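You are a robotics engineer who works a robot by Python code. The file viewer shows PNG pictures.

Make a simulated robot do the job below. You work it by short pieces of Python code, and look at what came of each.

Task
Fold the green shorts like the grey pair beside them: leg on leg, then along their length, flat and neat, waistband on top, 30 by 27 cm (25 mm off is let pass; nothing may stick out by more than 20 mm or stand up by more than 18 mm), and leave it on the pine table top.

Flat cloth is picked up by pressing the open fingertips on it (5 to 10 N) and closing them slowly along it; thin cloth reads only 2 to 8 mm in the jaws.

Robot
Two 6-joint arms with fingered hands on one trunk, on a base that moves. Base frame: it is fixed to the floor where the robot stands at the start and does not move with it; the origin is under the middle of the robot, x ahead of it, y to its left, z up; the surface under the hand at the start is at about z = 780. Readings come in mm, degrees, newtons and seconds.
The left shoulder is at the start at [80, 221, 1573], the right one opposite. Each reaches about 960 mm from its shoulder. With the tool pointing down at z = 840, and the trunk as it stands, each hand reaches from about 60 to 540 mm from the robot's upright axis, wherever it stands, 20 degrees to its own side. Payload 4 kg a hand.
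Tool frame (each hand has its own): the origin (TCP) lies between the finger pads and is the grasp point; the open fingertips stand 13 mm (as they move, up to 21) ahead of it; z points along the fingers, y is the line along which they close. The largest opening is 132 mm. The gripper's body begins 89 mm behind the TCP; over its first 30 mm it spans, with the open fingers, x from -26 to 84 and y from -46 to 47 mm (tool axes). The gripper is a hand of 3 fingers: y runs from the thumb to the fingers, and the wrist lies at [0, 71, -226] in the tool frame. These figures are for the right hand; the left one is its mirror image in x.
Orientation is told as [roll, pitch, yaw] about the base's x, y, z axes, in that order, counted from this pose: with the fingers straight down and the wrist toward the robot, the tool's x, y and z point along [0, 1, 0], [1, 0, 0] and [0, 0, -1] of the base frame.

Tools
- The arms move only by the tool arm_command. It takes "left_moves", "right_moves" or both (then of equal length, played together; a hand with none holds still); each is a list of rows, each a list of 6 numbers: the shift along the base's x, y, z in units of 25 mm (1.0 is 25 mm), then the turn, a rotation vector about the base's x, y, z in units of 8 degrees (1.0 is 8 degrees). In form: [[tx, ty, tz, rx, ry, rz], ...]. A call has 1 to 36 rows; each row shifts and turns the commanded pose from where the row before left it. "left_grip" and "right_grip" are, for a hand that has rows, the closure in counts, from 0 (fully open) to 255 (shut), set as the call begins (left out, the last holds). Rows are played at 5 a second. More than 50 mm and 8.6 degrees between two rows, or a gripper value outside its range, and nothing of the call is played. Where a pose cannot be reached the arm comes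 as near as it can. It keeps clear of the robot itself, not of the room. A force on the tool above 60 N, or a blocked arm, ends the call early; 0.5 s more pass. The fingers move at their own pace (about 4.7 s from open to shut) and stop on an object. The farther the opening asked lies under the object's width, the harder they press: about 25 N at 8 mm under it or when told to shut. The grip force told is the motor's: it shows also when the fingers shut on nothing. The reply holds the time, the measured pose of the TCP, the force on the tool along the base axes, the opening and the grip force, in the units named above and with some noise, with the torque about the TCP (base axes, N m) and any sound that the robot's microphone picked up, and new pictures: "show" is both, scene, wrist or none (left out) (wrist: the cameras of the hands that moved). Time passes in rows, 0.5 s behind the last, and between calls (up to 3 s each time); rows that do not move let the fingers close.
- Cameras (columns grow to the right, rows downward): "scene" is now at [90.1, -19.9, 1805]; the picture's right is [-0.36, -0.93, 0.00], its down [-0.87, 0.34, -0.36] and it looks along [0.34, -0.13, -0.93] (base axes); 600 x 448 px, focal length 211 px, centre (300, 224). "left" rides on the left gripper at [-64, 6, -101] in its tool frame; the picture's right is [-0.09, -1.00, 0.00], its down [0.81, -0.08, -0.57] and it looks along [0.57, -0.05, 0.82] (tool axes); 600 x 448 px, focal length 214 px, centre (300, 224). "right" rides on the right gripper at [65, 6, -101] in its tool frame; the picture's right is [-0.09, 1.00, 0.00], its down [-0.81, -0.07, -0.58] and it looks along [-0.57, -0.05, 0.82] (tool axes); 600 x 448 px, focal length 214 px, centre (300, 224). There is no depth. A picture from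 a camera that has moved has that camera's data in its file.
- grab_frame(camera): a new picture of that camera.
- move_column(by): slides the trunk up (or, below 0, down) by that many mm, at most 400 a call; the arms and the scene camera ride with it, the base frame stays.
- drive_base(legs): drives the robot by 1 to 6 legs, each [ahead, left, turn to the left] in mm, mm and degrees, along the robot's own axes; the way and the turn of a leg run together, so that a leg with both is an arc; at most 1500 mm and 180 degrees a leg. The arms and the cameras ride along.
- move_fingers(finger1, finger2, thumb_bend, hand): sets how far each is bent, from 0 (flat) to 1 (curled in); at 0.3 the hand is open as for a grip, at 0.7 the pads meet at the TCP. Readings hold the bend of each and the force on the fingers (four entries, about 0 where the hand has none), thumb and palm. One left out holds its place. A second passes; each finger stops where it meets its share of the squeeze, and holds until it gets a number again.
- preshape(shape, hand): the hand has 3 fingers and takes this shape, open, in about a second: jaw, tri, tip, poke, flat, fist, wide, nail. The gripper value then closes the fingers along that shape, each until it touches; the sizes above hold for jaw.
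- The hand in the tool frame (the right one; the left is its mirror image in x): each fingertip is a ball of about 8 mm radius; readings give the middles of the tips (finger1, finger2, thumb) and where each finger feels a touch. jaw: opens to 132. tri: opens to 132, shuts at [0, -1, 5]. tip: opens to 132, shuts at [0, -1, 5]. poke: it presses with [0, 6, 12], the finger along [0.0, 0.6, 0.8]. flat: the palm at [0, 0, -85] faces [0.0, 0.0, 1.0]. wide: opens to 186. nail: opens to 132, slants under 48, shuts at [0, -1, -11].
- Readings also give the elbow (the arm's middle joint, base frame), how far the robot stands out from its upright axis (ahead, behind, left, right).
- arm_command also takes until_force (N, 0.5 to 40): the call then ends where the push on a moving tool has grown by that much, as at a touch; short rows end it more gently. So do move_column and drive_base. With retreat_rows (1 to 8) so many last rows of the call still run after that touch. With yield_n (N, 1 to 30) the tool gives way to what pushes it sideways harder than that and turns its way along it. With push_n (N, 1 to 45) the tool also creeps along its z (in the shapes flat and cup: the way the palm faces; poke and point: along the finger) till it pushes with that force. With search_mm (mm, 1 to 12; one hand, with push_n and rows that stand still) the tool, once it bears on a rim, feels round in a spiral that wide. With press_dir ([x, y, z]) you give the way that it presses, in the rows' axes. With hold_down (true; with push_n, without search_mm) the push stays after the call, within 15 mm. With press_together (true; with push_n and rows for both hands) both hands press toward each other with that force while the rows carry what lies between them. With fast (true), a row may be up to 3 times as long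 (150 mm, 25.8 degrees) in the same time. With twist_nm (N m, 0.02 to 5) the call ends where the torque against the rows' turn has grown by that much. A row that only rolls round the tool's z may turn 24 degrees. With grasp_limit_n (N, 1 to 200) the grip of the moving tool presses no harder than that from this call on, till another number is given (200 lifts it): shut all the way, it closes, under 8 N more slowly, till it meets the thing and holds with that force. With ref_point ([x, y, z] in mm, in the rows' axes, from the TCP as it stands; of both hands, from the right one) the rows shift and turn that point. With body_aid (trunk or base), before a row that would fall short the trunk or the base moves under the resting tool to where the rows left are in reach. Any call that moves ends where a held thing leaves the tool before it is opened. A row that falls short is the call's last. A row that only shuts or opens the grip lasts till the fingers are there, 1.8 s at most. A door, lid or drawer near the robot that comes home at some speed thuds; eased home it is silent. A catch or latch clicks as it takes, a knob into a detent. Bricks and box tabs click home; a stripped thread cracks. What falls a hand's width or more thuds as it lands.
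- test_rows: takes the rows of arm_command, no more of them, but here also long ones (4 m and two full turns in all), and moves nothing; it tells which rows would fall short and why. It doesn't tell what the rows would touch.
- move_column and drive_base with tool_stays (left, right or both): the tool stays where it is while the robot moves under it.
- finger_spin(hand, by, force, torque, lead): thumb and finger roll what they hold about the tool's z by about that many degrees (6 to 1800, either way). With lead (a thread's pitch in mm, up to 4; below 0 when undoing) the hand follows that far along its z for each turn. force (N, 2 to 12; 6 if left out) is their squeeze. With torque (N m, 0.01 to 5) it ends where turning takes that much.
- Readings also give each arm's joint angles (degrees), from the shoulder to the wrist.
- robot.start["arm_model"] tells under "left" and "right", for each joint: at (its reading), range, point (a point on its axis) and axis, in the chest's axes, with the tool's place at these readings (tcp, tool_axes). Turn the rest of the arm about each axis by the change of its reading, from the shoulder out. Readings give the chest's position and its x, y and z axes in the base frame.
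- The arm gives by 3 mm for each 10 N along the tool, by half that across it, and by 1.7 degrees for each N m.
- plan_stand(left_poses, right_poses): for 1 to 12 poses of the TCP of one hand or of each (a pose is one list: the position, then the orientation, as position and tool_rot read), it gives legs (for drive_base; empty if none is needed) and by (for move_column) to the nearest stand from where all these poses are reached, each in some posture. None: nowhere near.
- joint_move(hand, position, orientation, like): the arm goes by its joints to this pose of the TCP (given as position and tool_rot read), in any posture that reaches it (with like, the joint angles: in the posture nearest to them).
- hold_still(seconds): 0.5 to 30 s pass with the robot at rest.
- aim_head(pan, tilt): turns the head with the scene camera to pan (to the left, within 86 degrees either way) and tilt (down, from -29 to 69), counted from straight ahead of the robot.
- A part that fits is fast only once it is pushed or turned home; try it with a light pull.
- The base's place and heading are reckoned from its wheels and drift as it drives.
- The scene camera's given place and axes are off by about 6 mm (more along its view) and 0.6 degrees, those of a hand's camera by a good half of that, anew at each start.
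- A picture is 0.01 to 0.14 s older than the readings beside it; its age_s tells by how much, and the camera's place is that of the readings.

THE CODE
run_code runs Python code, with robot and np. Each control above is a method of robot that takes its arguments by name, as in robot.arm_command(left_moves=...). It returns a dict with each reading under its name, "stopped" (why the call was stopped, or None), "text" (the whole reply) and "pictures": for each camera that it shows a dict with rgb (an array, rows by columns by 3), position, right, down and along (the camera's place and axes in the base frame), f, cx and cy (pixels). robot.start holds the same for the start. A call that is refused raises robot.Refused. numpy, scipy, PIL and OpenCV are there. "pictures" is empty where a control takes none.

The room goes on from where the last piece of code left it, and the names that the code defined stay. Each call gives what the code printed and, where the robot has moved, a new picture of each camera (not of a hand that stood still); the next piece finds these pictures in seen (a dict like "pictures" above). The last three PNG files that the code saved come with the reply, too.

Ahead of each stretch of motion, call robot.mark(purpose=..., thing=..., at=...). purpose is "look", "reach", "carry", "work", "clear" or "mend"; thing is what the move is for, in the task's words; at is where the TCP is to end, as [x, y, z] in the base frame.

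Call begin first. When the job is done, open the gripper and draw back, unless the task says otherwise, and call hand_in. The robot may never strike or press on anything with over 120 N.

Request:
begin()

```text
The code runs in /workdir/runs/start0.
time: 0.0
left_position: [442.7, 594.3, 975.7]
left_tool_rot: [0.1, 0.0, 0.1]
left_contact_force: [0.0, 0.0, 0.0]
left_torque: [0.0, 0.0, 0.0]
left_width: 132.0
left_grasp_force: 0.0
left_shape: jaw
left_bend: [0.3, 0.3, 0.3]
left_finger forces: [0.1, 0.0, 0.0, 0.1, 0.1, 0.0]
left_fingertips: [[-11.9, 74.1, 5.2], [12.0, 74.1, 5.1], [0.3, -75.1, 3.8]]
left_joint angles: [40.9, 32.2, 0.0, 51.9, -27.3, -113.7, -45.3]
left_elbow: [255.0, 373.0, 1276.0]
right_position: [612.1, -298.2, 976.7]
right_tool_rot: [-0.2, 0.1, -0.3]
right_contact_force: [0.0, 0.0, 0.0]
right_torque: [0.0, 0.0, 0.0]
right_width: 132.0
right_grasp_force: 0.1
right_shape: jaw
right_bend: [0.3, 0.3, 0.3]
right_finger forces: [0.0, 0.0, 0.1, 0.1, 0.0, 0.0]
right_fingertips: [[12.1, 73.8, 4.8], [-12.3, 74.3, 5.0], [-0.6, -75.2, 3.8]]
right_joint angles: [7.4, 42.5, 0.0, 33.8, -5.2, -115.9, -7.6]
right_elbow: [359.0, -257.0, 1322.0]
trunk travel left (down, up): [-826.0, 14.0]
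robot x, y, heading: [-4.3, -3.7, 0.0]
stands out: [740.0, 290.0, 650.0, 340.0]
chest position: [5.0, 1.2, 1573.0]
chest axes: [[1.0, 0.0, -0.0032], [0.0, 1.0, -0.0008], [0.0032, 0.0008, 1.0]]
head pan, tilt: [-21.4, 68.5]
at 0 s; pictures: scene, right, left
```

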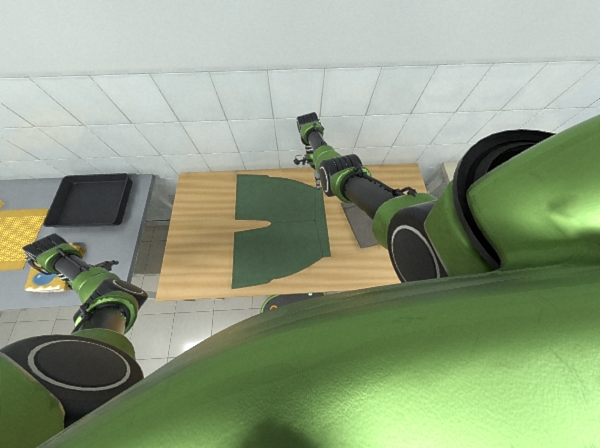

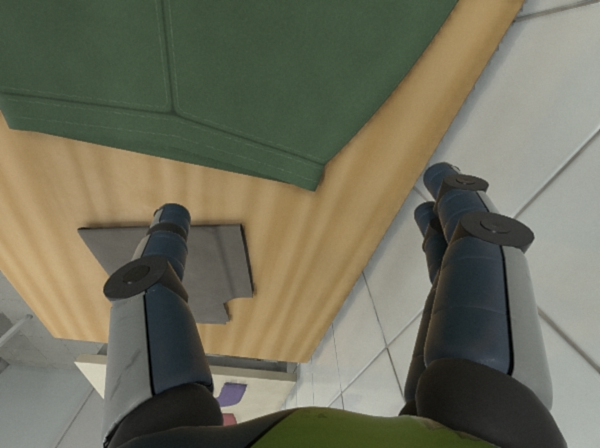

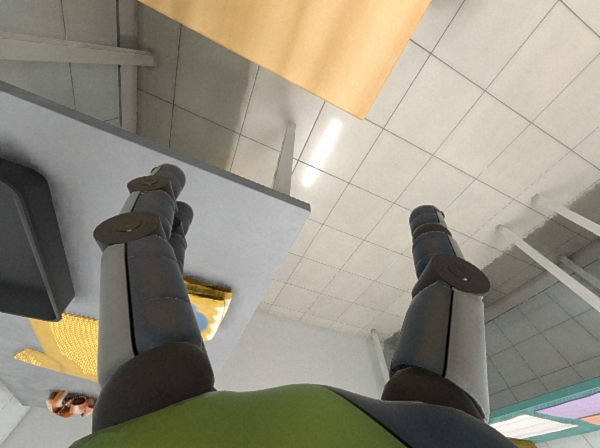

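```python
import numpy as np, cv2
from PIL import Image
S=robot.start
print(S.keys())
for k,p in S['pictures'].items():
    print(k,{a:(np.round(b,3) if a!='rgb' else b.shape) for a,b in p.items()})
print(S['arm_model'])
def up(p,box,s,name):
    im=Image.fromarray(p['rgb']).crop(box)
    im=im.resize((im.width*s,im.height*s),Image.BICUBIC); im.save(name)
up(S['pictures']['scene'],(140,140,460,320),4,'a.png')
def px2w(p,u,v,z=780):
    d=np.array(p['along'])+np.array(p['right'])*(u-p['cx'])/p['f']+np.array(p['down'])*(v-p['cy'])/p['f']
    o=np.array(p['position']); return o+d*(z-o[2])/d[2]
def w2px(p,P):
    d=np.array(P)-np.array(p['position']); a=d@np.array(p['along'])
    return np.stack([p['cx']+p['f']*(d@np.array(p['right']))/a, p['cy']+p['f']*(d@np.array(p['down']))/a],-1)
def ortho(p,x0=-100,x1=900,y0=-800,y1=600,z=780,res=1.0,grid=100):
    xs=np.arange(x1,x0,-res); ys=np.arange(y1,y0,-res)
    X,Y=np.meshgrid(xs,ys,indexing='ij')
    P=np.stack([X,Y,np.full_like(X,z)],-1)
    uv=w2px(p,P).astype(np.float32)
    ok=((P-np.array(p['position']))@np.array(p['along']))>1
    im=cv2.remap(np.ascontiguousarray(p['rgb']),uv[...,0],uv[...,1],cv2.INTER_CUBIC)
    im[~ok]=0
    if grid:
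        for x in range(int(np.ceil(x0/grid)*grid),int(x1)+1,grid):
            r=int((x1-x)/res); cv2.line(im,(0,r),(im.shape[1],r),(255,255,255),1) if 0 else None
            for y in range(int(np.ceil(y0/grid)*grid),int(y1)+1,grid):
                c=int((y1-y)/res); cv2.drawMarker(im,(c,r),(255,0,0),cv2.MARKER_CROSS,7,1)
            cv2.putText(im,str(x),(2,r),cv2.FONT_HERSHEY_SIMPLEX,0.4,(255,255,0),1)
        for y in range(int(np.ceil(y0/grid)*grid),int(y1)+1,grid):
            cv2.putText(im,str(y),(int((y1-y)/res),12),cv2.FONT_HERSHEY_SIMPLEX,0.4,(255,255,0),1)
    return im
Image.fromarray(ortho(S['pictures']['scene'])).save('b.png')
Image.fromarray(ortho(S['pictures']['right'])).save('c.png')
```

```text
dict_keys(['stopped', 'text', 'time', 'left_position', 'left_tool_rot', 'left_contact_force', 'left_torque', 'left_width', 'left_grasp_force', 'left_shape', 'left_bend', 'left_finger forces', 'left_fingertips', 'left_joint angles', 'left_elbow', 'right_position', 'right_tool_rot', 'right_contact_force', 'right_torque', 'right_width', 'right_grasp_force', 'right_shape', 'right_bend', 'right_finger forces', 'right_fingertips', 'right_joint angles', 'right_elbow', 'trunk travel left (down, up)', 'robot x, y, heading', 'stands out', 'chest position', 'chest axes', 'head pan, tilt', 'pictures', 'arm_model'])
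scene {'position': array([  90.1,  -19.9, 1805. ]), 'right': array([-0.365, -0.931,  0.002]), 'down': array([-0.867,  0.339, -0.364]), 'along': array([ 0.338, -0.135, -0.931]), 'f': np.float64(211.3), 'cx': np.float64(300.0), 'cy': np.float64(224.0), 'age_s': np.float64(0.095), 'rgb': (448, 600, 3)}
right {'position': array([ 618.6, -233.6, 1077.5]), 'right': array([ 0.995, -0.097, -0.001]), 'down': array([-0.078, -0.812,  0.578]), 'along': array([-0.057, -0.576, -0.816]), 'f': np.float64(214.2), 'cx': np.float64(300.0), 'cy': np.float64(224.0), 'age_s': np.float64(0.088), 'rgb': (448, 600, 3)}
left {'position': array([ 448.7,  530.2, 1076.2]), 'right': array([-0.996, -0.094, -0.001]), 'down': array([-0.077,  0.814,  0.576]), 'along': array([-0.054,  0.574, -0.817]), 'f': np.float64(214.2), 'cx': np.float64(300.0), 'cy': np.float64(224.0), 'age_s': np.float64(0.088), 'rgb': (448, 600, 3)}
{'left': {'at': [40.91, 32.24, 0.0, 51.89, -27.32, -113.73, -45.27], 'range': [[-107.0, 107.0], [-66.0, 124.0], [0.0, 0.0], [2.0, 147.0], [-164.0, 164.0], [-115.0, 115.0], [-172.0, 172.0]], 'point': [[74.7, 219.5, 104.2], [75.0, 219.6, 0.5], [120.7, 259.0, -94.4], [251.4, 371.9, -295.7], [330.9, 440.7, -344.3], [505.9, 592.2, -367.4], [461.2, 592.3, -421.3]], 'axis': [[-0.0032, -0.0008, 1.0], [0.6548, -0.7558, 0.0015], [0.0, 0.0, 0.0], [0.6548, -0.7558, 0.0015], [-0.7521, -0.6515, 0.0993], [0.5478, -0.7018, -0.4553], [0.638, -0.0016, 0.77]], 'slides': [False, False, False, False, False, False, False], 'tcp': [436.6, 592.8, -593.5], 'tool_axes': [[-0.001, 1.0, 0.0029], [1.0, 0.001, 0.0062], [0.0062, 0.0029, -1.0]]}, 'right': {'at': [7.38, 42.49, 0.0, 33.77, -5.24, -115.88, -7.64], 'range': [[-107.0, 107.0], [-66.0, 124.0], [0.0, 0.0], [2.0, 147.0], [-164.0, 164.0], [-115.0, 115.0], [-172.0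, 172.0]], 'point': [[74.7, -222.1, 103.8], [75.0, -222.0, 0.2], [150.7, -231.7, -82.5], [354.8, -258.0, -249.8], [451.5, -270.4, -312.4], [675.7, -299.4, -366.9], [630.9, -299.3, -420.7]], 'axis': [[0.0032, 0.0008, -1.0], [-0.1284, -0.9917, -0.0012], [0.0, 0.0, 0.0], [-0.1284, -0.9917, -0.0012], [0.9641, -0.1245, -0.2345], [-0.1066, -0.9904, 0.0877], [-0.6396, 0.0008, -0.7687]], 'slides': [False, False, False, False, False, False, False], 'tcp': [605.9, -299.7, -592.8], 'tool_axes': [[0.0045, 1.0, -0.0027], [1.0, -0.0045, 0.0042], [0.0042, -0.0027, -1.0]]}}
at 0 s; pictures: a.png, b.png, c.png
```

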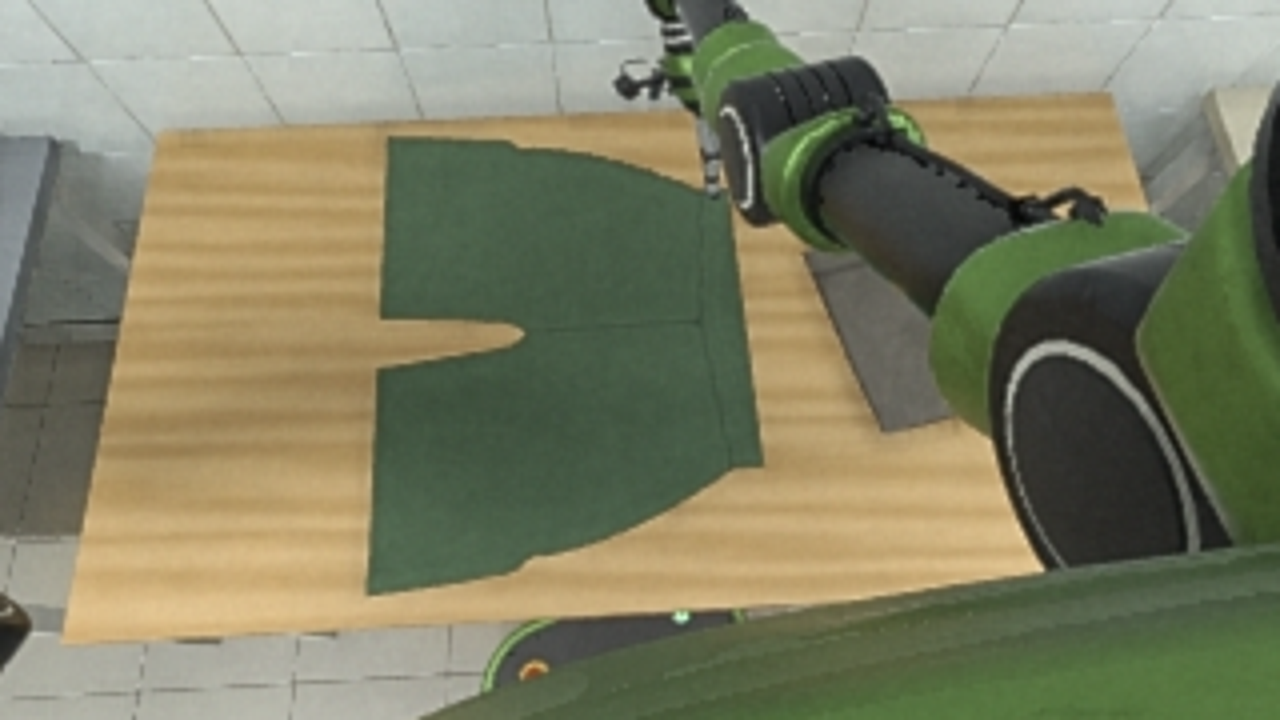

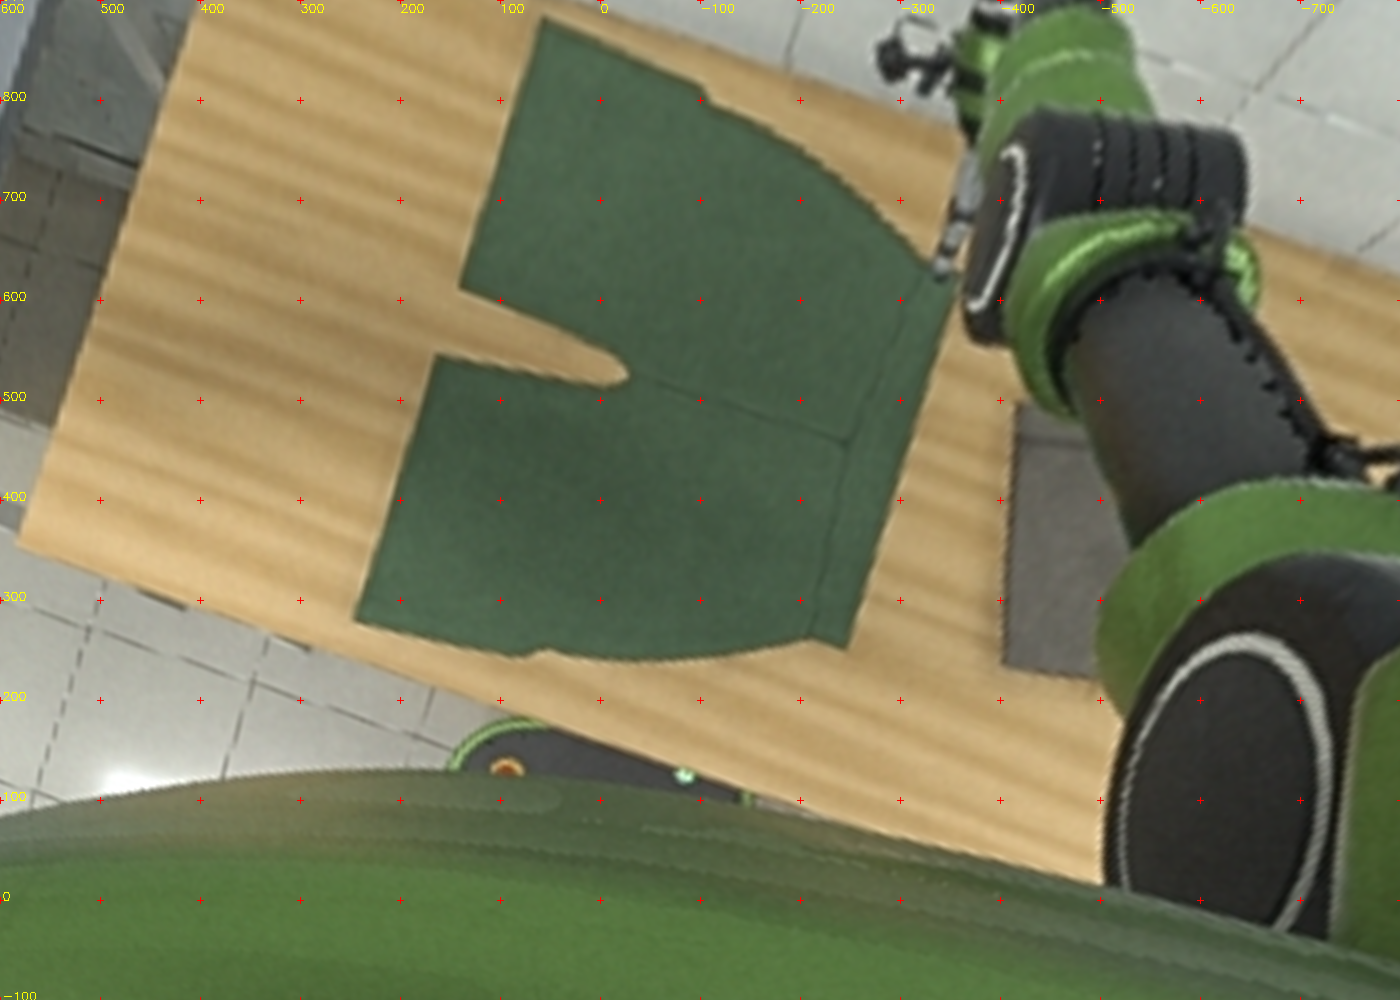

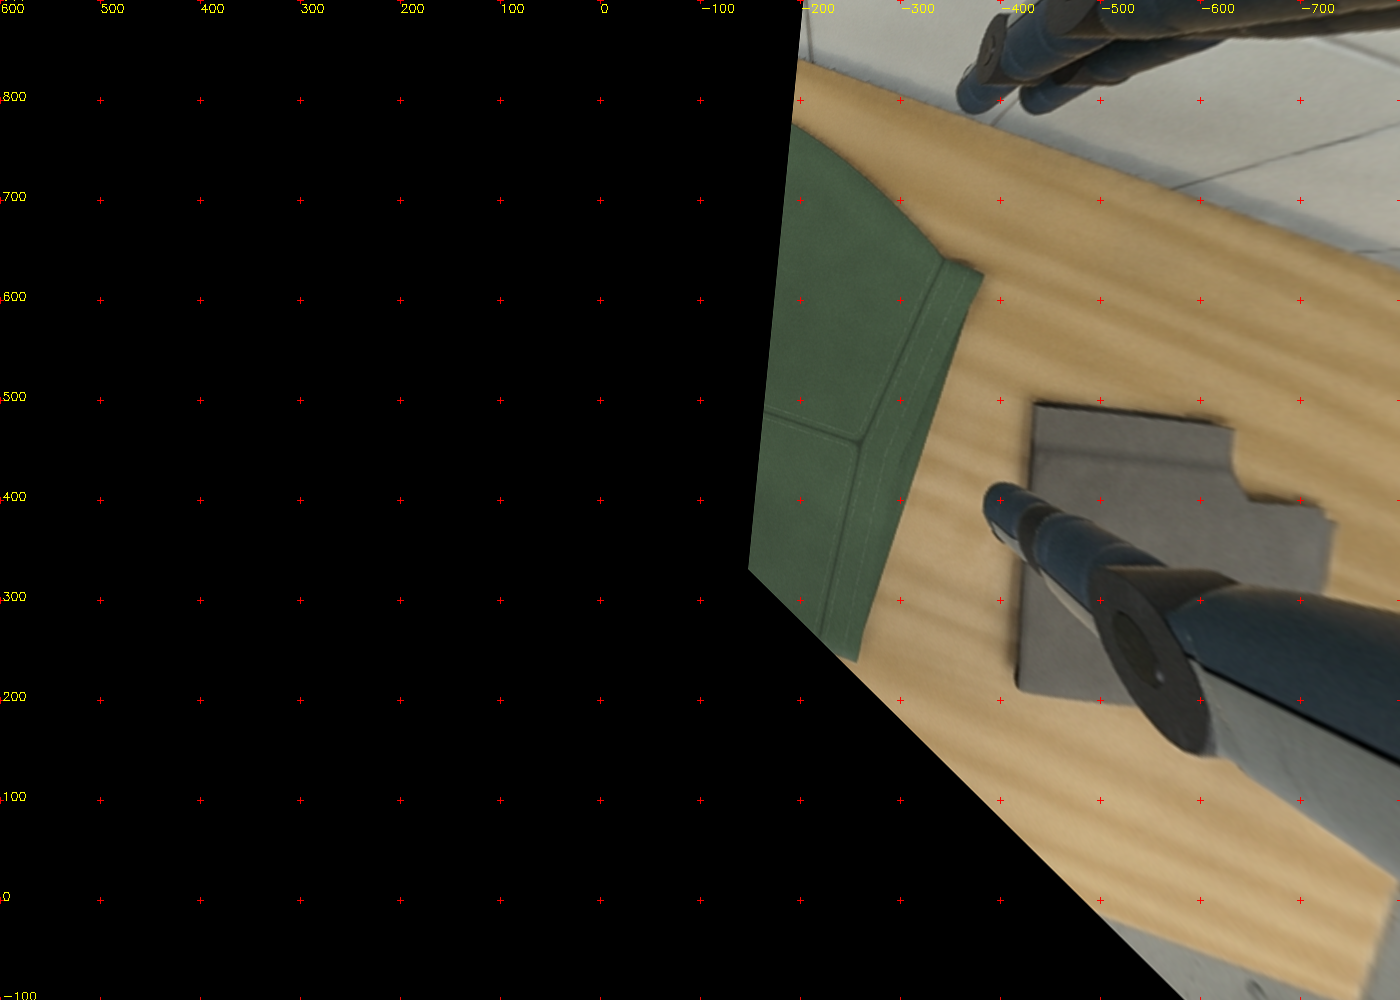

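```python
def avg(cam,n=6):
    ps=[]
    for i in range(n):
        r=robot.grab_frame(camera=cam); ps.append(r['pictures'][cam])
    p=dict(ps[-1]); p['rgb']=np.mean([q['rgb'].astype(float) for q in ps],0).round().astype(np.uint8); return p
pr0=avg('right'); ps0=avg('scene'); pl0=avg('left',3)
up(pr0,(60,190,300,350),5,'a.png')
up(pr0,(0,0,480,210),3,'b.png')
up(ps0,(215,160,395,300),7,'c.png')
```

```text
at 0 s; pictures: a.png, b.png, c.png
```

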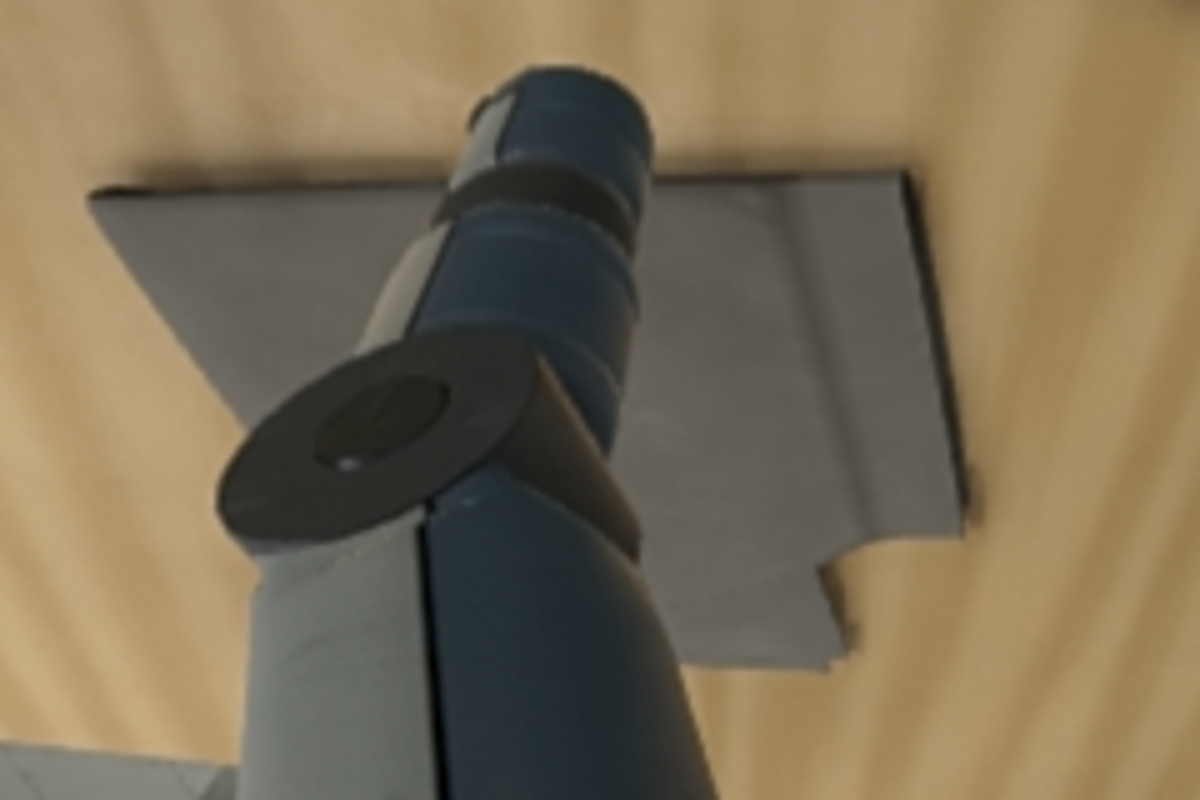

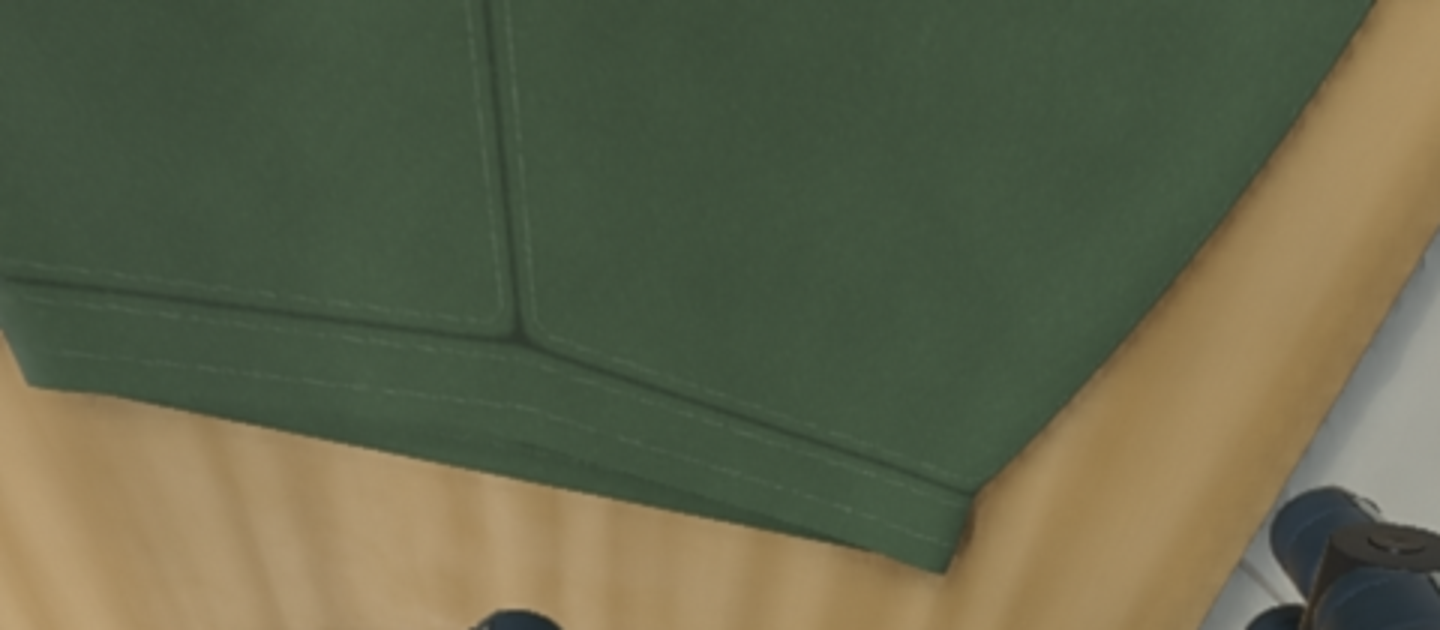

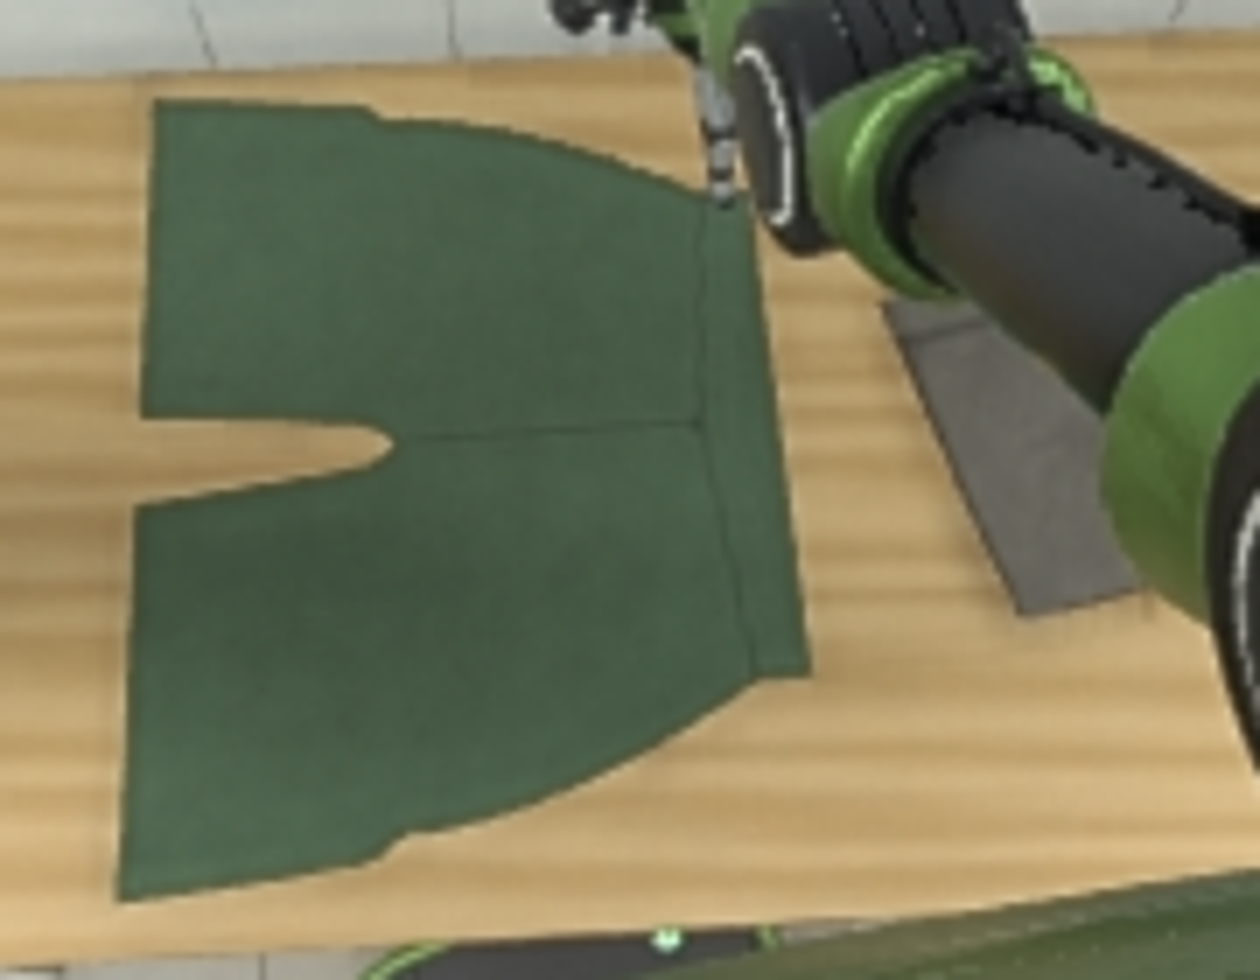

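```python
def ray(p,u,v):
    d=np.array(p['along'])+np.array(p['right'])*(u-p['cx'])/p['f']+np.array(p['down'])*(v-p['cy'])/p['f']
    return np.array(p['position']),d/np.linalg.norm(d)
def tri(*rs):
    A=np.zeros((3,3));b=np.zeros(3)
    for o,d in rs:
        M=np.eye(3)-np.outer(d,d);A+=M;b+=M@o
    P=np.linalg.solve(A,b); return P.round(1),[round(float(np.linalg.norm(np.cross(P-o,d))),1) for o,d in rs]
sc=lambda x,y:(215+x/7-0.5,160+y/7-0.5)
rb=lambda x,y:(x/3-0.5,y/3-0.5)
ra=lambda x,y:(60+x/5-0.5,190+y/5-0.5)
pairs={'waist near':(sc(812,677),rb(28,386)),'seam T':(sc(700,424),rb(519,338)),'waist far':(sc(750,192),rb(946,574)),'grey FL':(sc(882,303),ra(903,175)),'grey NL':(sc(1020,617),ra(88,200))}
for k,(a,b) in pairs.items(): print(k,tri(ray(ps0,*a),ray(pr0,*b)))
print('table corner',tri(ray(ps0,140+63/4-.5,140+643/4-.5),ray(pl0,363,119)))
for z in (780,790,800):
    print(z)
    G={k:px2w(ps0,*sc(*v),z)[:2] for k,v in dict(hf=(155,99),hfi=(140,417),hni=(135,507),hn=(117,902),cr=(394,443),T=(700,424),wn=(812,677),wf=(750,192)).items()}
    print({k:v.round() for k,v in G.items()})
    print('hem',np.linalg.norm(G['hf']-G['hn']),'waist',np.linalg.norm(G['wf']-G['wn']),'len',np.linalg.norm((G['hf']+G['hn']-G['wf']-G['wn'])/2), 'waist R',np.linalg.norm(px2w(pr0,*rb(28,386),z)-px2w(pr0,*rb(946,574),z)))
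    g={k:px2w(pr0,*ra(*v),z+10)[:2] for k,v in dict(FL=(903,175),NL=(88,200),WR=(963,535),hemA=(818,568),hemB=(845,657),hemC=(828,670)).items()}
    e=(g['FL']-g['NL']); L=np.linalg.norm(e); e/=L; f=np.array([e[1],-e[0]])
    print({k:(round((v-g['NL'])@e),round((v-g['NL'])@f)) for k,v in g.items()})
```

```text
waist near (array([ 248.2, -249.9,  787. ]), [5.7, 5.7])
seam T (array([ 456.1, -253.4,  776.9]), [5.7, 5.7])
waist far (array([ 623.3, -366.6,  794.2]), [9.3, 9.3])
grey FL (array([ 498.1, -422. ,  787.2]), [7.0, 7.0])
grey NL (array([ 234.1, -402.1,  795.3]), [5.7, 5.7])
table corner (array([359.9, 576. , 779.5]), [7.8, 7.8])
780
{'hf': array([884.,  57.]), 'hfi': array([614., 142.]), 'hni': array([546., 164.]), 'hn': array([280., 247.]), 'cr': array([525., -29.]), 'T': array([ 456., -247.]), 'wn': array([ 250., -246.]), 'wf': array([ 626., -362.])}
hem 633.3110063745257 waist 393.78940760886206 len 478.40722639854926 waist R 409.6703493289341
{'FL': (276, 0), 'NL': (0, 0), 'WR': (263, 191), 'hemA': (195, 213), 'hemB': (190, 284), 'hemC': (179, 295)}
790
{'hf': array([876.,  57.]), 'hfi': array([609., 141.]), 'hni': array([541., 162.]), 'hn': array([278., 245.]), 'cr': array([520., -28.]), 'T': array([ 452., -245.]), 'wn': array([ 248., -243.]), 'wf': array([ 621., -359.])}
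hem 627.1323624098964 waist 389.9475597297512 len 473.73983882392923 waist R 395.8999174187178
{'FL': (266, 0), 'NL': (0, 0), 'WR': (254, 185), 'hemA': (188, 205), 'hemB': (184, 274), 'hemC': (173, 285)}
800
{'hf': array([869.,  56.]), 'hfi': array([604., 139.]), 'hni': array([537., 161.]), 'hn': array([276., 242.]), 'cr': array([516., -28.]), 'T': array([ 448., -243.]), 'wn': array([ 247., -241.]), 'wf': array([ 615., -355.])}
hem 620.9537184452668 waist 386.1057118506403 len 469.07245124930927 waist R 382.12948550850155
{'FL': (257, 0), 'NL': (0, 0), 'WR': (245, 178), 'hemA': (181, 198), 'hemB': (177, 264), 'hemC': (167, 275)}
at 0 s; pictures: none, as the robot has not moved
```

```python
# table frame
Z=783
G={k:px2w(ps0,*sc(*v),Z)[:2] for k,v in dict(hf=(155,99),hfi=(140,417),hni=(135,507),hn=(117,902),cr=(394,443),T=(700,424),wn=(812,677),wf=(750,192)).items()}
d=(G['hf']-G['hn'])+(G['wf']-G['wn']); TH=np.arctan2(d[1],d[0]); print('angle',np.degrees(TH), 'seam',np.degrees(np.arctan2(*(G['cr']-G['T'])[::-1]))-90)
U=np.array([np.cos(TH),np.sin(TH),0]); V=np.array([-np.sin(TH),np.cos(TH),0]); W=np.array([0,0,1.])
RT=np.stack([U,V,W],1)
t2b=lambda p:RT@np.array(p,float)
b2t=lambda p:RT.T@np.array(p,float)
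for k,v in G.items(): print(k,b2t([*v,Z]).round())
sa=lambda x,y:(140+x/4-.5,140+y/4-.5)
for k,v in dict(NL=(63,643),FL=(160,131),FR=(1112,92),N2=(1040,572)).items(): print('table',k,b2t(px2w(ps0,*sa(*v),780)).round())
def orthoT(p,u0=100,u1=950,v0=-700,v1=700,z=783,res=1.0,grid=50,lab=100):
    us=np.arange(u1,u0,-res); vs=np.arange(v1,v0,-res)
    A,B=np.meshgrid(us,vs,indexing='ij')
    P=A[...,None]*U+B[...,None]*V+z*W
    uv=w2px(p,P).astype(np.float32)
    ok=((P-np.array(p['position']))@np.array(p['along']))>1
    im=cv2.remap(np.ascontiguousarray(p['rgb']),uv[...,0],uv[...,1],cv2.INTER_CUBIC); im[~ok]=0
    if grid:
        for x in range(int(np.ceil(u0/grid)*grid),int(u1)+1,grid):
            r=int(round((u1-x)/res))
            for y in range(int(np.ceil(v0/grid)*grid),int(v1)+1,grid):
                c=int(round((v1-y)/res)); cv2.drawMarker(im,(c,r),(255,0,0),cv2.MARKER_CROSS,5,1)
                if x==int(np.ceil(u0/grid)*grid) and y%lab==0: cv2.putText(im,str(y),(c-10,12),cv2.FONT_HERSHEY_SIMPLEX,0.4,(255,255,0),1)
            if x%lab==0: cv2.putText(im,str(x),(2,r+4),cv2.FONT_HERSHEY_SIMPLEX,0.4,(255,255,0),1)
    return im
Image.fromarray(orthoT(ps0)).save('a.png')
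up(ps0,(100,60,480,260),4,'b.png')
up(pr0,(250,0,600,448),2,'c.png')
```

```text
angle -17.34799785491485 seam -17.522263562273764
hf [825. 317. 783.]
hfi [542. 318. 783.]
hni [471. 319. 783.]
hn [193. 319. 783.]
cr [508. 129. 783.]
T [ 507. -100.  783.]
wn [ 311. -160.  783.]
wf [ 704. -158.  783.]
table NL [166. 662. 780.]
table FL [859. 646. 780.]
table FR [ 831. -740.  780.]
table N2 [ 164. -468.  780.]
at 0 s; pictures: a.png, b.png, c.png
```

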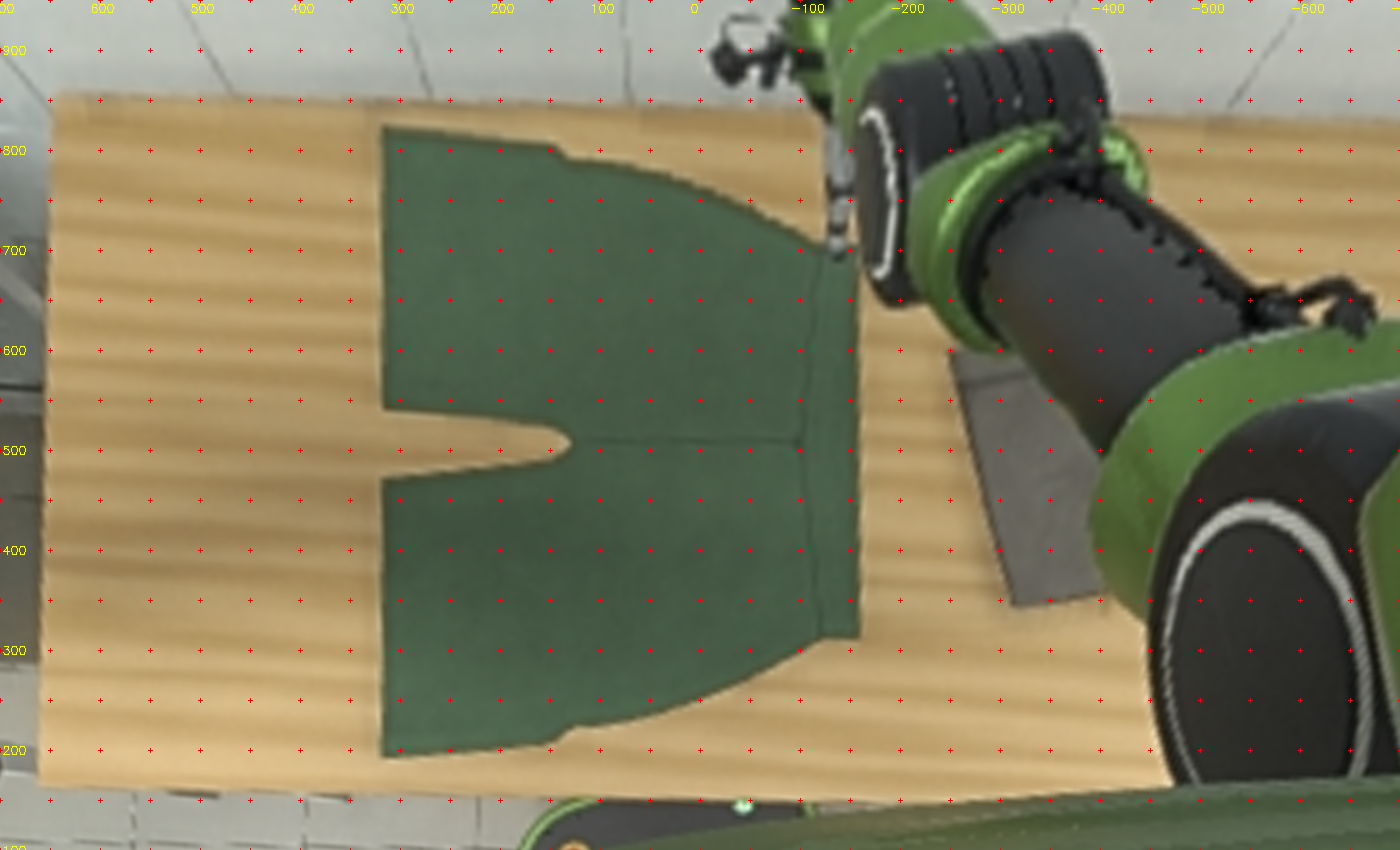

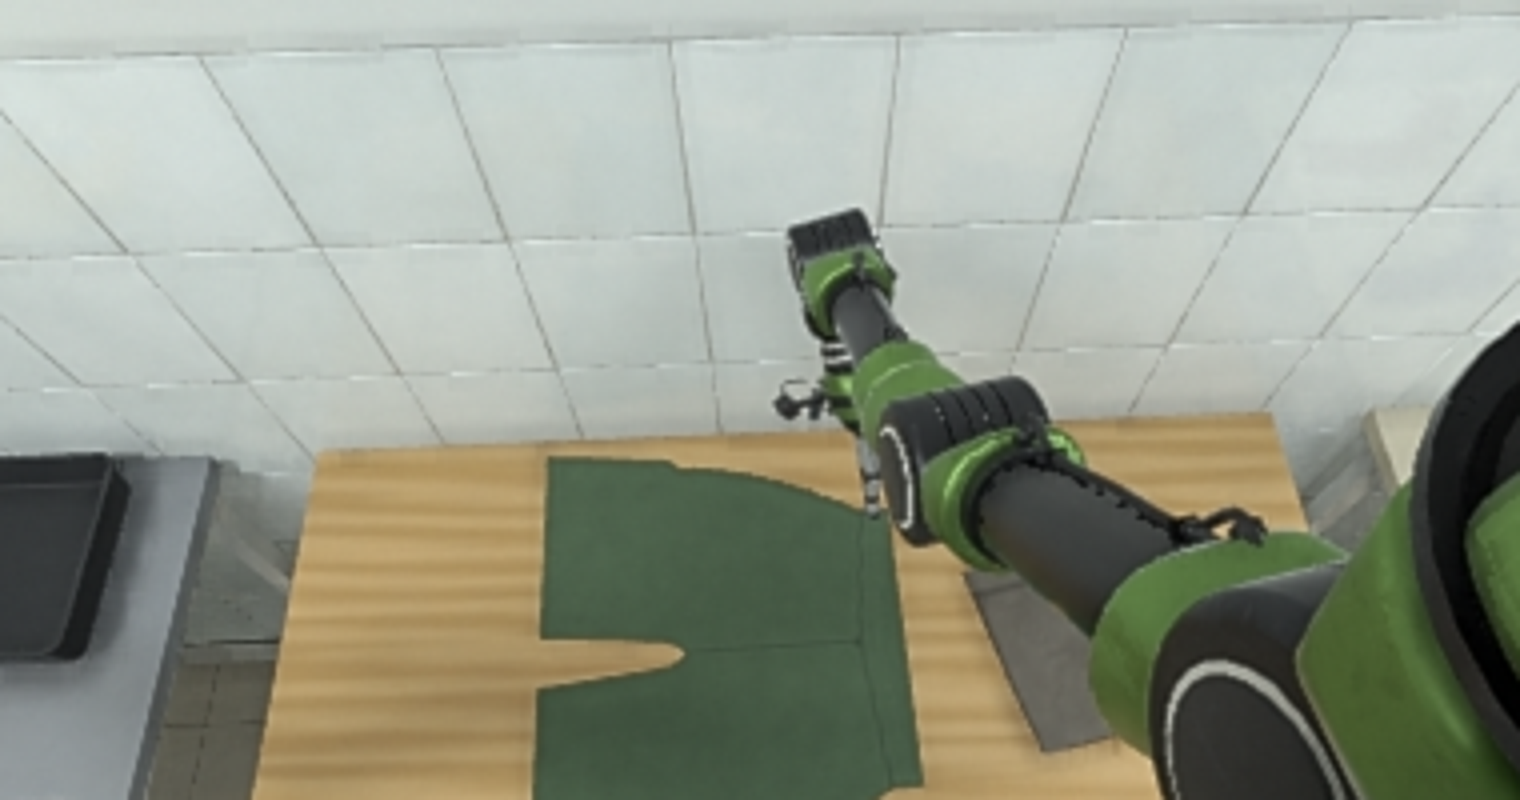

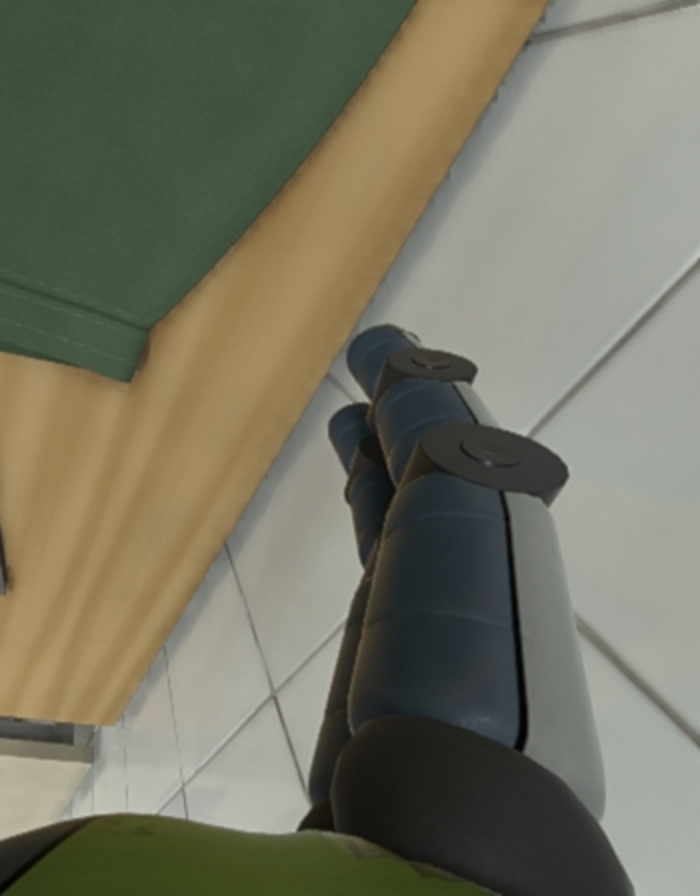

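```python
sb=lambda x,y:(100+x/4-.5,60+y/4-.5)
rc=lambda x,y:(250+x/2-.5,y/2-.5)
# tile corner in right cam (273,695); candidates in scene
for s in [(1016,352),(1170,345),(1323,337),(870,358)]:
    P,e=tri(ray(ps0,*sb(*s)),ray(pr0,*rc(273,695))); print(s,b2t(P).round(),e)
print('floor line',b2t(px2w(ps0,*sb(230,660),0)).round(), b2t(px2w(pl0,135,100,0)).round(), b2t(px2w(pl0,138,20,0)).round())
from scipy.spatial.transform import Rotation as Rot
from scipy.optimize import least_squares
AM=S['arm_model']
R0=np.array([[0,1,0],[1,0,0],[0,0,-1.]]).T
def fk(side,q):
    m=AM[side]; R=np.eye(3); t=np.zeros(3); pts=[]
    for i in range(7):
        p=np.array(m['point'][i]); pts.append(R@p+t)
        a=np.array(m['axis'][i])
        if np.linalg.norm(a)<.5: continue
        Ri=Rot.from_rotvec(a/np.linalg.norm(a)*np.radians(q[i]-m['at'][i])).as_matrix()
        t=R@(p-Ri@p)+t; R=R@Ri
    return R@np.array(m['tcp'])+t, R@np.array(m['tool_axes']).T, np.array(pts)
for s in ('left','right'):
    p,R,pts=fk(s,AM[s]['at']); print(np.array(S['chest axes']).T@p+S['chest position'],S[s+'_position'])
    print(np.linalg.norm(pts[3]-pts[1]),np.linalg.norm(pts[5]-pts[3]), R.T@(pts[5]-p), R.T@np.array(AM[s]['axis'][6]))
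print(S['text'][-600:])
```

```text
(1016, 352) [ 842. -325.  929.] [2.4, 2.4]
(1170, 345) [1015. -632.  761.] [28.1, 28.1]
(1323, 337) [ 1259. -1075.   526.] [65.9, 65.9]
(870, 358) [ 724. -117. 1045.] [15.0, 15.0]
floor line [ 883. 1260.    0.] [ 898. 1008.    0.] [882. 724.   0.]
[439.7008  593.5252  977.62864] [442.7, 594.3, 975.7]
376.8908197343098 344.15582226660064 [-1.3610000e-02  7.0701220e+01 -2.2567208e+02] [-5.0000000e-06  6.4277240e-01 -7.6604904e-01]
[ 609.00304 -298.97424  978.50088] [612.1, -298.2, 976.7]
376.9403666364217 344.09763149431876 [ 4.1700000e-03  7.0747430e+01 -2.2560765e+02] [-2.7100000e-06 -6.4283214e-01  7.6601152e-01]
[0.0, 0.0, 0.0]
right_width: 132.0
right_grasp_force: 0.1
right_shape: jaw
right_bend: [0.3, 0.3, 0.3]
right_finger forces: [0.0, 0.0, 0.1, 0.1, 0.0, 0.0]
right_fingertips: [[12.1, 73.8, 4.8], [-12.3, 74.3, 5.0], [-0.6, -75.2, 3.8]]
right_joint angles: [7.4, 42.5, 0.0, 33.8, -5.2, -115.9, -7.6]
right_elbow: [359.0, -257.0, 1322.0]
trunk travel left (down, up): [-826.0, 14.0]
robot x, y, heading: [-4.3, -3.7, 0.0]
stands out: [740.0, 290.0, 650.0, 340.0]
chest position: [5.0, 1.2, 1573.0]
chest axes: [[1.0, 0.0, -0.0032], [0.0, 1.0, -0.0008], [0.0032, 0.0008, 1.0]]
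head pan, tilt: [-21.4, 68.5]
at 0 s; pictures: none, as the robot has not moved
```

```python
def rotm(a,ang):
    a=np.asarray(a,float); K=np.array([[0,-a[2],a[1]],[a[2],0,-a[0]],[-a[1],a[0],0]]); return np.eye(3)+np.sin(ang)*K+(1-np.cos(ang))*K@K
_M={s:dict(P=np.array(AM[s]['point']),A=np.array([np.array(a)/max(np.linalg.norm(a),1e-9) for a in AM[s]['axis']]),at=np.array(AM[s]['at']),tcp=np.array(AM[s]['tcp']),R=Rot.from_matrix(np.array(AM[s]['tool_axes']).T).as_matrix(),lo=np.array(AM[s]['range'])[:,0],hi=np.array(AM[s]['range'])[:,1]) for s in AM}
J6=[0,1,3,4,5,6]
def fkj(s,q):
    m=_M[s]; R=np.eye(3); t=np.zeros(3); pts=np.zeros((7,3)); ax=np.zeros((7,3))
    for i in range(7):
        p=m['P'][i]; pts[i]=R@p+t; ax[i]=R@m['A'][i]
        if i==2: continue
        Ri=rotm(m['A'][i],np.radians(q[i]-m['at'][i])); t=R@(p-Ri@p)+t; R=R@Ri
    return R@m['tcp']+t,R@m['R'],pts,ax
def ik(s,p,R,q0,it=40):
    m=_M[s]; q=np.array(q0,float)
    for k in range(it):
        pp,RR,pts,ax=fkj(s,q)
        e=np.r_[p-pp,200*Rot.from_matrix(R@RR.T).as_rotvec()]
        if np.linalg.norm(e)<0.3: break
        J=np.array([np.r_[np.cross(ax[i],pp-pts[i]),200*ax[i]] for i in J6]).T
        dq=np.degrees(np.linalg.solve(J.T@J+25*np.eye(6),J.T@e)); dq*=min(1,25/np.abs(dq).max())
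        q[J6]+=dq; q=np.clip(q,m['lo'],m['hi'])
    return q,np.linalg.norm(e)
Rz=lambda a:rotm([0,0,1],np.radians(a)); Ry=lambda a:rotm([0,1,0],np.radians(a)); Rx=lambda a:rotm([1,0,0],np.radians(a))
# stand = (u,v,heading rel. table, chest z); poses in table frame
def tochest(st,p,R):
    Rc=Rz(st[2]); return Rc.T@(np.array(p,float)-np.array([st[0],st[1],st[3]])),Rc.T@R
def allik(s,st,p,R):
    pc,Rc=tochest(st,p,R); out=[]
    for q5 in (-120,-40,40,120):
        for q6 in (-70,70):
            for q7 in (-110,0,110):
                q,e=ik(s,pc,Rc,[0,20,0,70,q5,q6,q7])
                if e<1 and not any(np.abs(q-o).max()<3 for o in out): out.append(q)
    return out
def track(s,st,poses,q0):
    qs=[];es=[];q=q0
    for p,R in poses:
        q,e=ik(s,*tochest(st,p,R),q); qs.append(q); es.append(e)
    return np.array(qs),np.array(es)
np.set_printoptions(suppress=True,linewidth=170,precision=1)
def arc1(v,R_,yaw,tilt,n=12,end=50):
    return [((508+R_*np.cos(a)+ (end-25)*a/np.pi,v,795+R_*np.sin(a)),Ry(-tilt*a/np.pi)@Rz(yaw)@R0) for a in np.linspace(0,np.pi,n+1)]
for st in [(0,40,0,1290),(0,120,-15,1290)]:
  for s,v,R_ in (('left',300,285),('right',-140,170)):
    for yaw in (150,165,180,195,210):
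        P=arc1(v,R_,yaw,20)
        for q in allik(s,st,*P[0]):
            qs,es=track(s,st,P,q); print(st,s,yaw,'ok' if es.max()<1 else 'fail@%d'%np.argmax(es>1),qs[0][J6],qs[6][J6],qs[-1][J6])
```

```text
(0, 40, 0, 1290) left 150 fail@6 [   6.6   54.1   28.3 -151.1   52.3  -48.2] [  12.3   28.1  133.5 -149.3  115.   -18.8] [  63.7  -49.1  140.4 -122.3   87.3  -98.3]
(0, 40, 0, 1290) left 150 fail@6 [  6.6  54.1  28.3  28.9 -52.3 131.7] [  12.3   28.2  133.5   30.8 -115.   161.2] [ 63.7 -49.1 140.4  57.8 -87.3  81.7]
(0, 40, 0, 1290) left 165 fail@1 [   5.1   50.3   35.6 -163.    49.2  -27. ] [   9.8   27.2  135.3 -161.4  114.1  -10.5] [  62.3  -52.6  140.8 -121.3   74.9  -88.8]
(0, 40, 0, 1290) left 165 fail@7 [  5.2  50.3  35.8  17.  -49.3 153.1] [   9.8   27.2  135.3   18.6 -114.1  169.5] [ 62.3 -52.6 140.7  58.7 -74.9  91.2]
(0, 40, 0, 1290) left 195 fail@5 [   1.9   49.5   37.2  -11.2  -48.2 -162.4] [   3.7   26.9  136.1   -7.4 -113.6 -172. ] [  55.7  -51.7  145.5   47.5  -54.7 -172. ]
(0, 40, 0, 1290) left 210 fail@7 [   0.4   52.1   32.2  -24.1  -50.9 -140.8] [   0.8   27.6  135.   -20.1 -115.  -165.5] [   7.6  -58.1  142.   -25.9  -29.4 -137.5]
(0, 40, 0, 1290) left 210 fail@7 [  0.4  52.1  32.2 155.9  51.   39.2] [  0.8  27.5 135.  159.9 115.   14.5] [  7.5 -58.1 142.  153.9  29.4  42.7]
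(0, 40, 0, 1290) right 150 ok [  -8.1   27.2   76.6  -24.6  -72.2 -141. ] [ -12.6   11.6  130.1  -27.9  -98.7 -150.9] [ -26.9  -32.9  134.4  -45.4  -64.1 -112.9]
(0, 40, 0, 1290) right 150 ok [ -8.1  27.2  76.6 155.4  72.2  39. ] [-12.6  11.6 130.2 152.1  98.7  29.1] [-26.9 -33.  134.4 134.6  64.1  67.1]
(0, 40, 0, 1290) right 165 ok [  -6.4   25.7   79.   -14.7  -67.6 -157.6] [ -10.1   10.2  131.9  -17.2  -94.6 -162.9] [ -22.4  -35.3  135.2  -37.3  -51.7 -130.2]
(0, 40, 0, 1290) right 195 fail@9 [ -2.5  25.2  79.8   8.7 -66.1 166.8] [ -4.    9.7 132.6   6.6 -93.1 171.4] [ -9.1 -37.2 136.    2.7 -39.5 171. ]
(0, 40, 0, 1290) right 210 fail@9 [  -0.7   26.3   78.1 -160.4   69.5  -30.4] [  -1.1   10.6  131.6 -162.    95.8  -21.2] [  -2.4  -36.2  136.  -156.4   46.   -39.4]
(0, 40, 0, 1290) right 210 fail@9 [ -0.7  26.3  78.1  19.6 -69.5 149.6] [ -1.1  10.6 131.6  18.  -95.8 158.8] [ -2.4 -36.2 136.   23.6 -46.  140.6]
(0, 120, -15, 1290) left 150 fail@6 [  17.2   37.3   59.6 -157.6   63.5  -36.1] [  19.5   24.1  144.6 -154.1  115.   -13. ] [ 107.   -59.7  142.2 -140.2  115.  -146.9]
(0, 120, -15, 1290) left 150 fail@6 [ 17.2  37.4  59.4  22.5 -63.5 143.8] [  19.5   24.1  144.6   25.9 -115.   166.9] [ 107.   -59.7  142.1   39.8 -115.    33.1]
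(0, 120, -15, 1290) left 165 fail@6 [ 15.5  35.9  62.1  11.5 -59.7 162.1] [  16.1   23.3  145.9   11.9 -115.   172. ] [ 107.   -60.   141.5   33.7 -115.    21.9]
(0, 120, -15, 1290) left 195 fail@6 [  12.    36.    61.9  -13.2  -60.1 -159.4] [   8.8   23.4  145.6  -16.5 -115.  -172. ] [-107.   -57.8  142.   -44.9 -115.   -48.3]
(0, 120, -15, 1290) left 210 fail@6 [  10.4   37.7   58.9  -23.9  -64.2 -141.3] [   5.6   24.3  144.1  -30.2 -115.  -165.8] [ -96.5  -55.5  142.   -47.1 -115.   -48.2]
(0, 120, -15, 1290) left 210 fail@6 [ 10.4  37.7  58.9 156.1  64.2  38.7] [  5.5  24.3 144.1 149.8 115.   14.2] [-96.7 -55.5 142.  133.  115.  132. ]
(0, 120, -15, 1290) right 150 ok [ -15.9   37.2   59.9  -21.7  -63.2 -145.2] [ -16.3   17.7  120.7  -19.7  -92.8 -156.2] [ -17.5  -25.6  130.3  -26.6  -52.5 -137.7]
(0, 120, -15, 1290) right 150 ok [-15.9  37.2  59.9 158.3  63.2  34.8] [-16.3  17.7 120.7 160.3  92.8  23.8] [-17.5 -25.6 130.3 153.4  52.5  42.3]
(0, 120, -15, 1290) right 165 ok [ -14.2   35.7   62.4  -10.6  -59.6 -163.6] [ -13.9   16.8  121.9   -8.7  -89.8 -169.1] [ -12.8  -26.8  130.6  -10.9  -45.3 -161.8]
(0, 120, -15, 1290) right 195 ok [-10.7  36.1  61.8  14.1 -60.4 157.9] [ -8.6  17.1 121.5  14.3 -90.6 164.2] [ -2.8 -26.  130.1  26.4 -50.1 144.1]
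(0, 120, -15, 1290) right 210 ok [  -9.2   37.8   58.8 -155.4   64.7  -40. ] [  -6.4   18.3  119.8 -155.1   94.3  -28.5] [   1.2  -24.2  129.4 -142.5   60.   -55.5]
(0, 120, -15, 1290) right 210 ok [ -9.2  37.8  58.7  24.6 -64.7 140. ] [ -6.4  18.3 119.8  24.9 -94.3 151.5] [  1.2 -24.2 129.4  37.5 -60.  124.5]
at 0 s; pictures: none, as the robot has not moved
```

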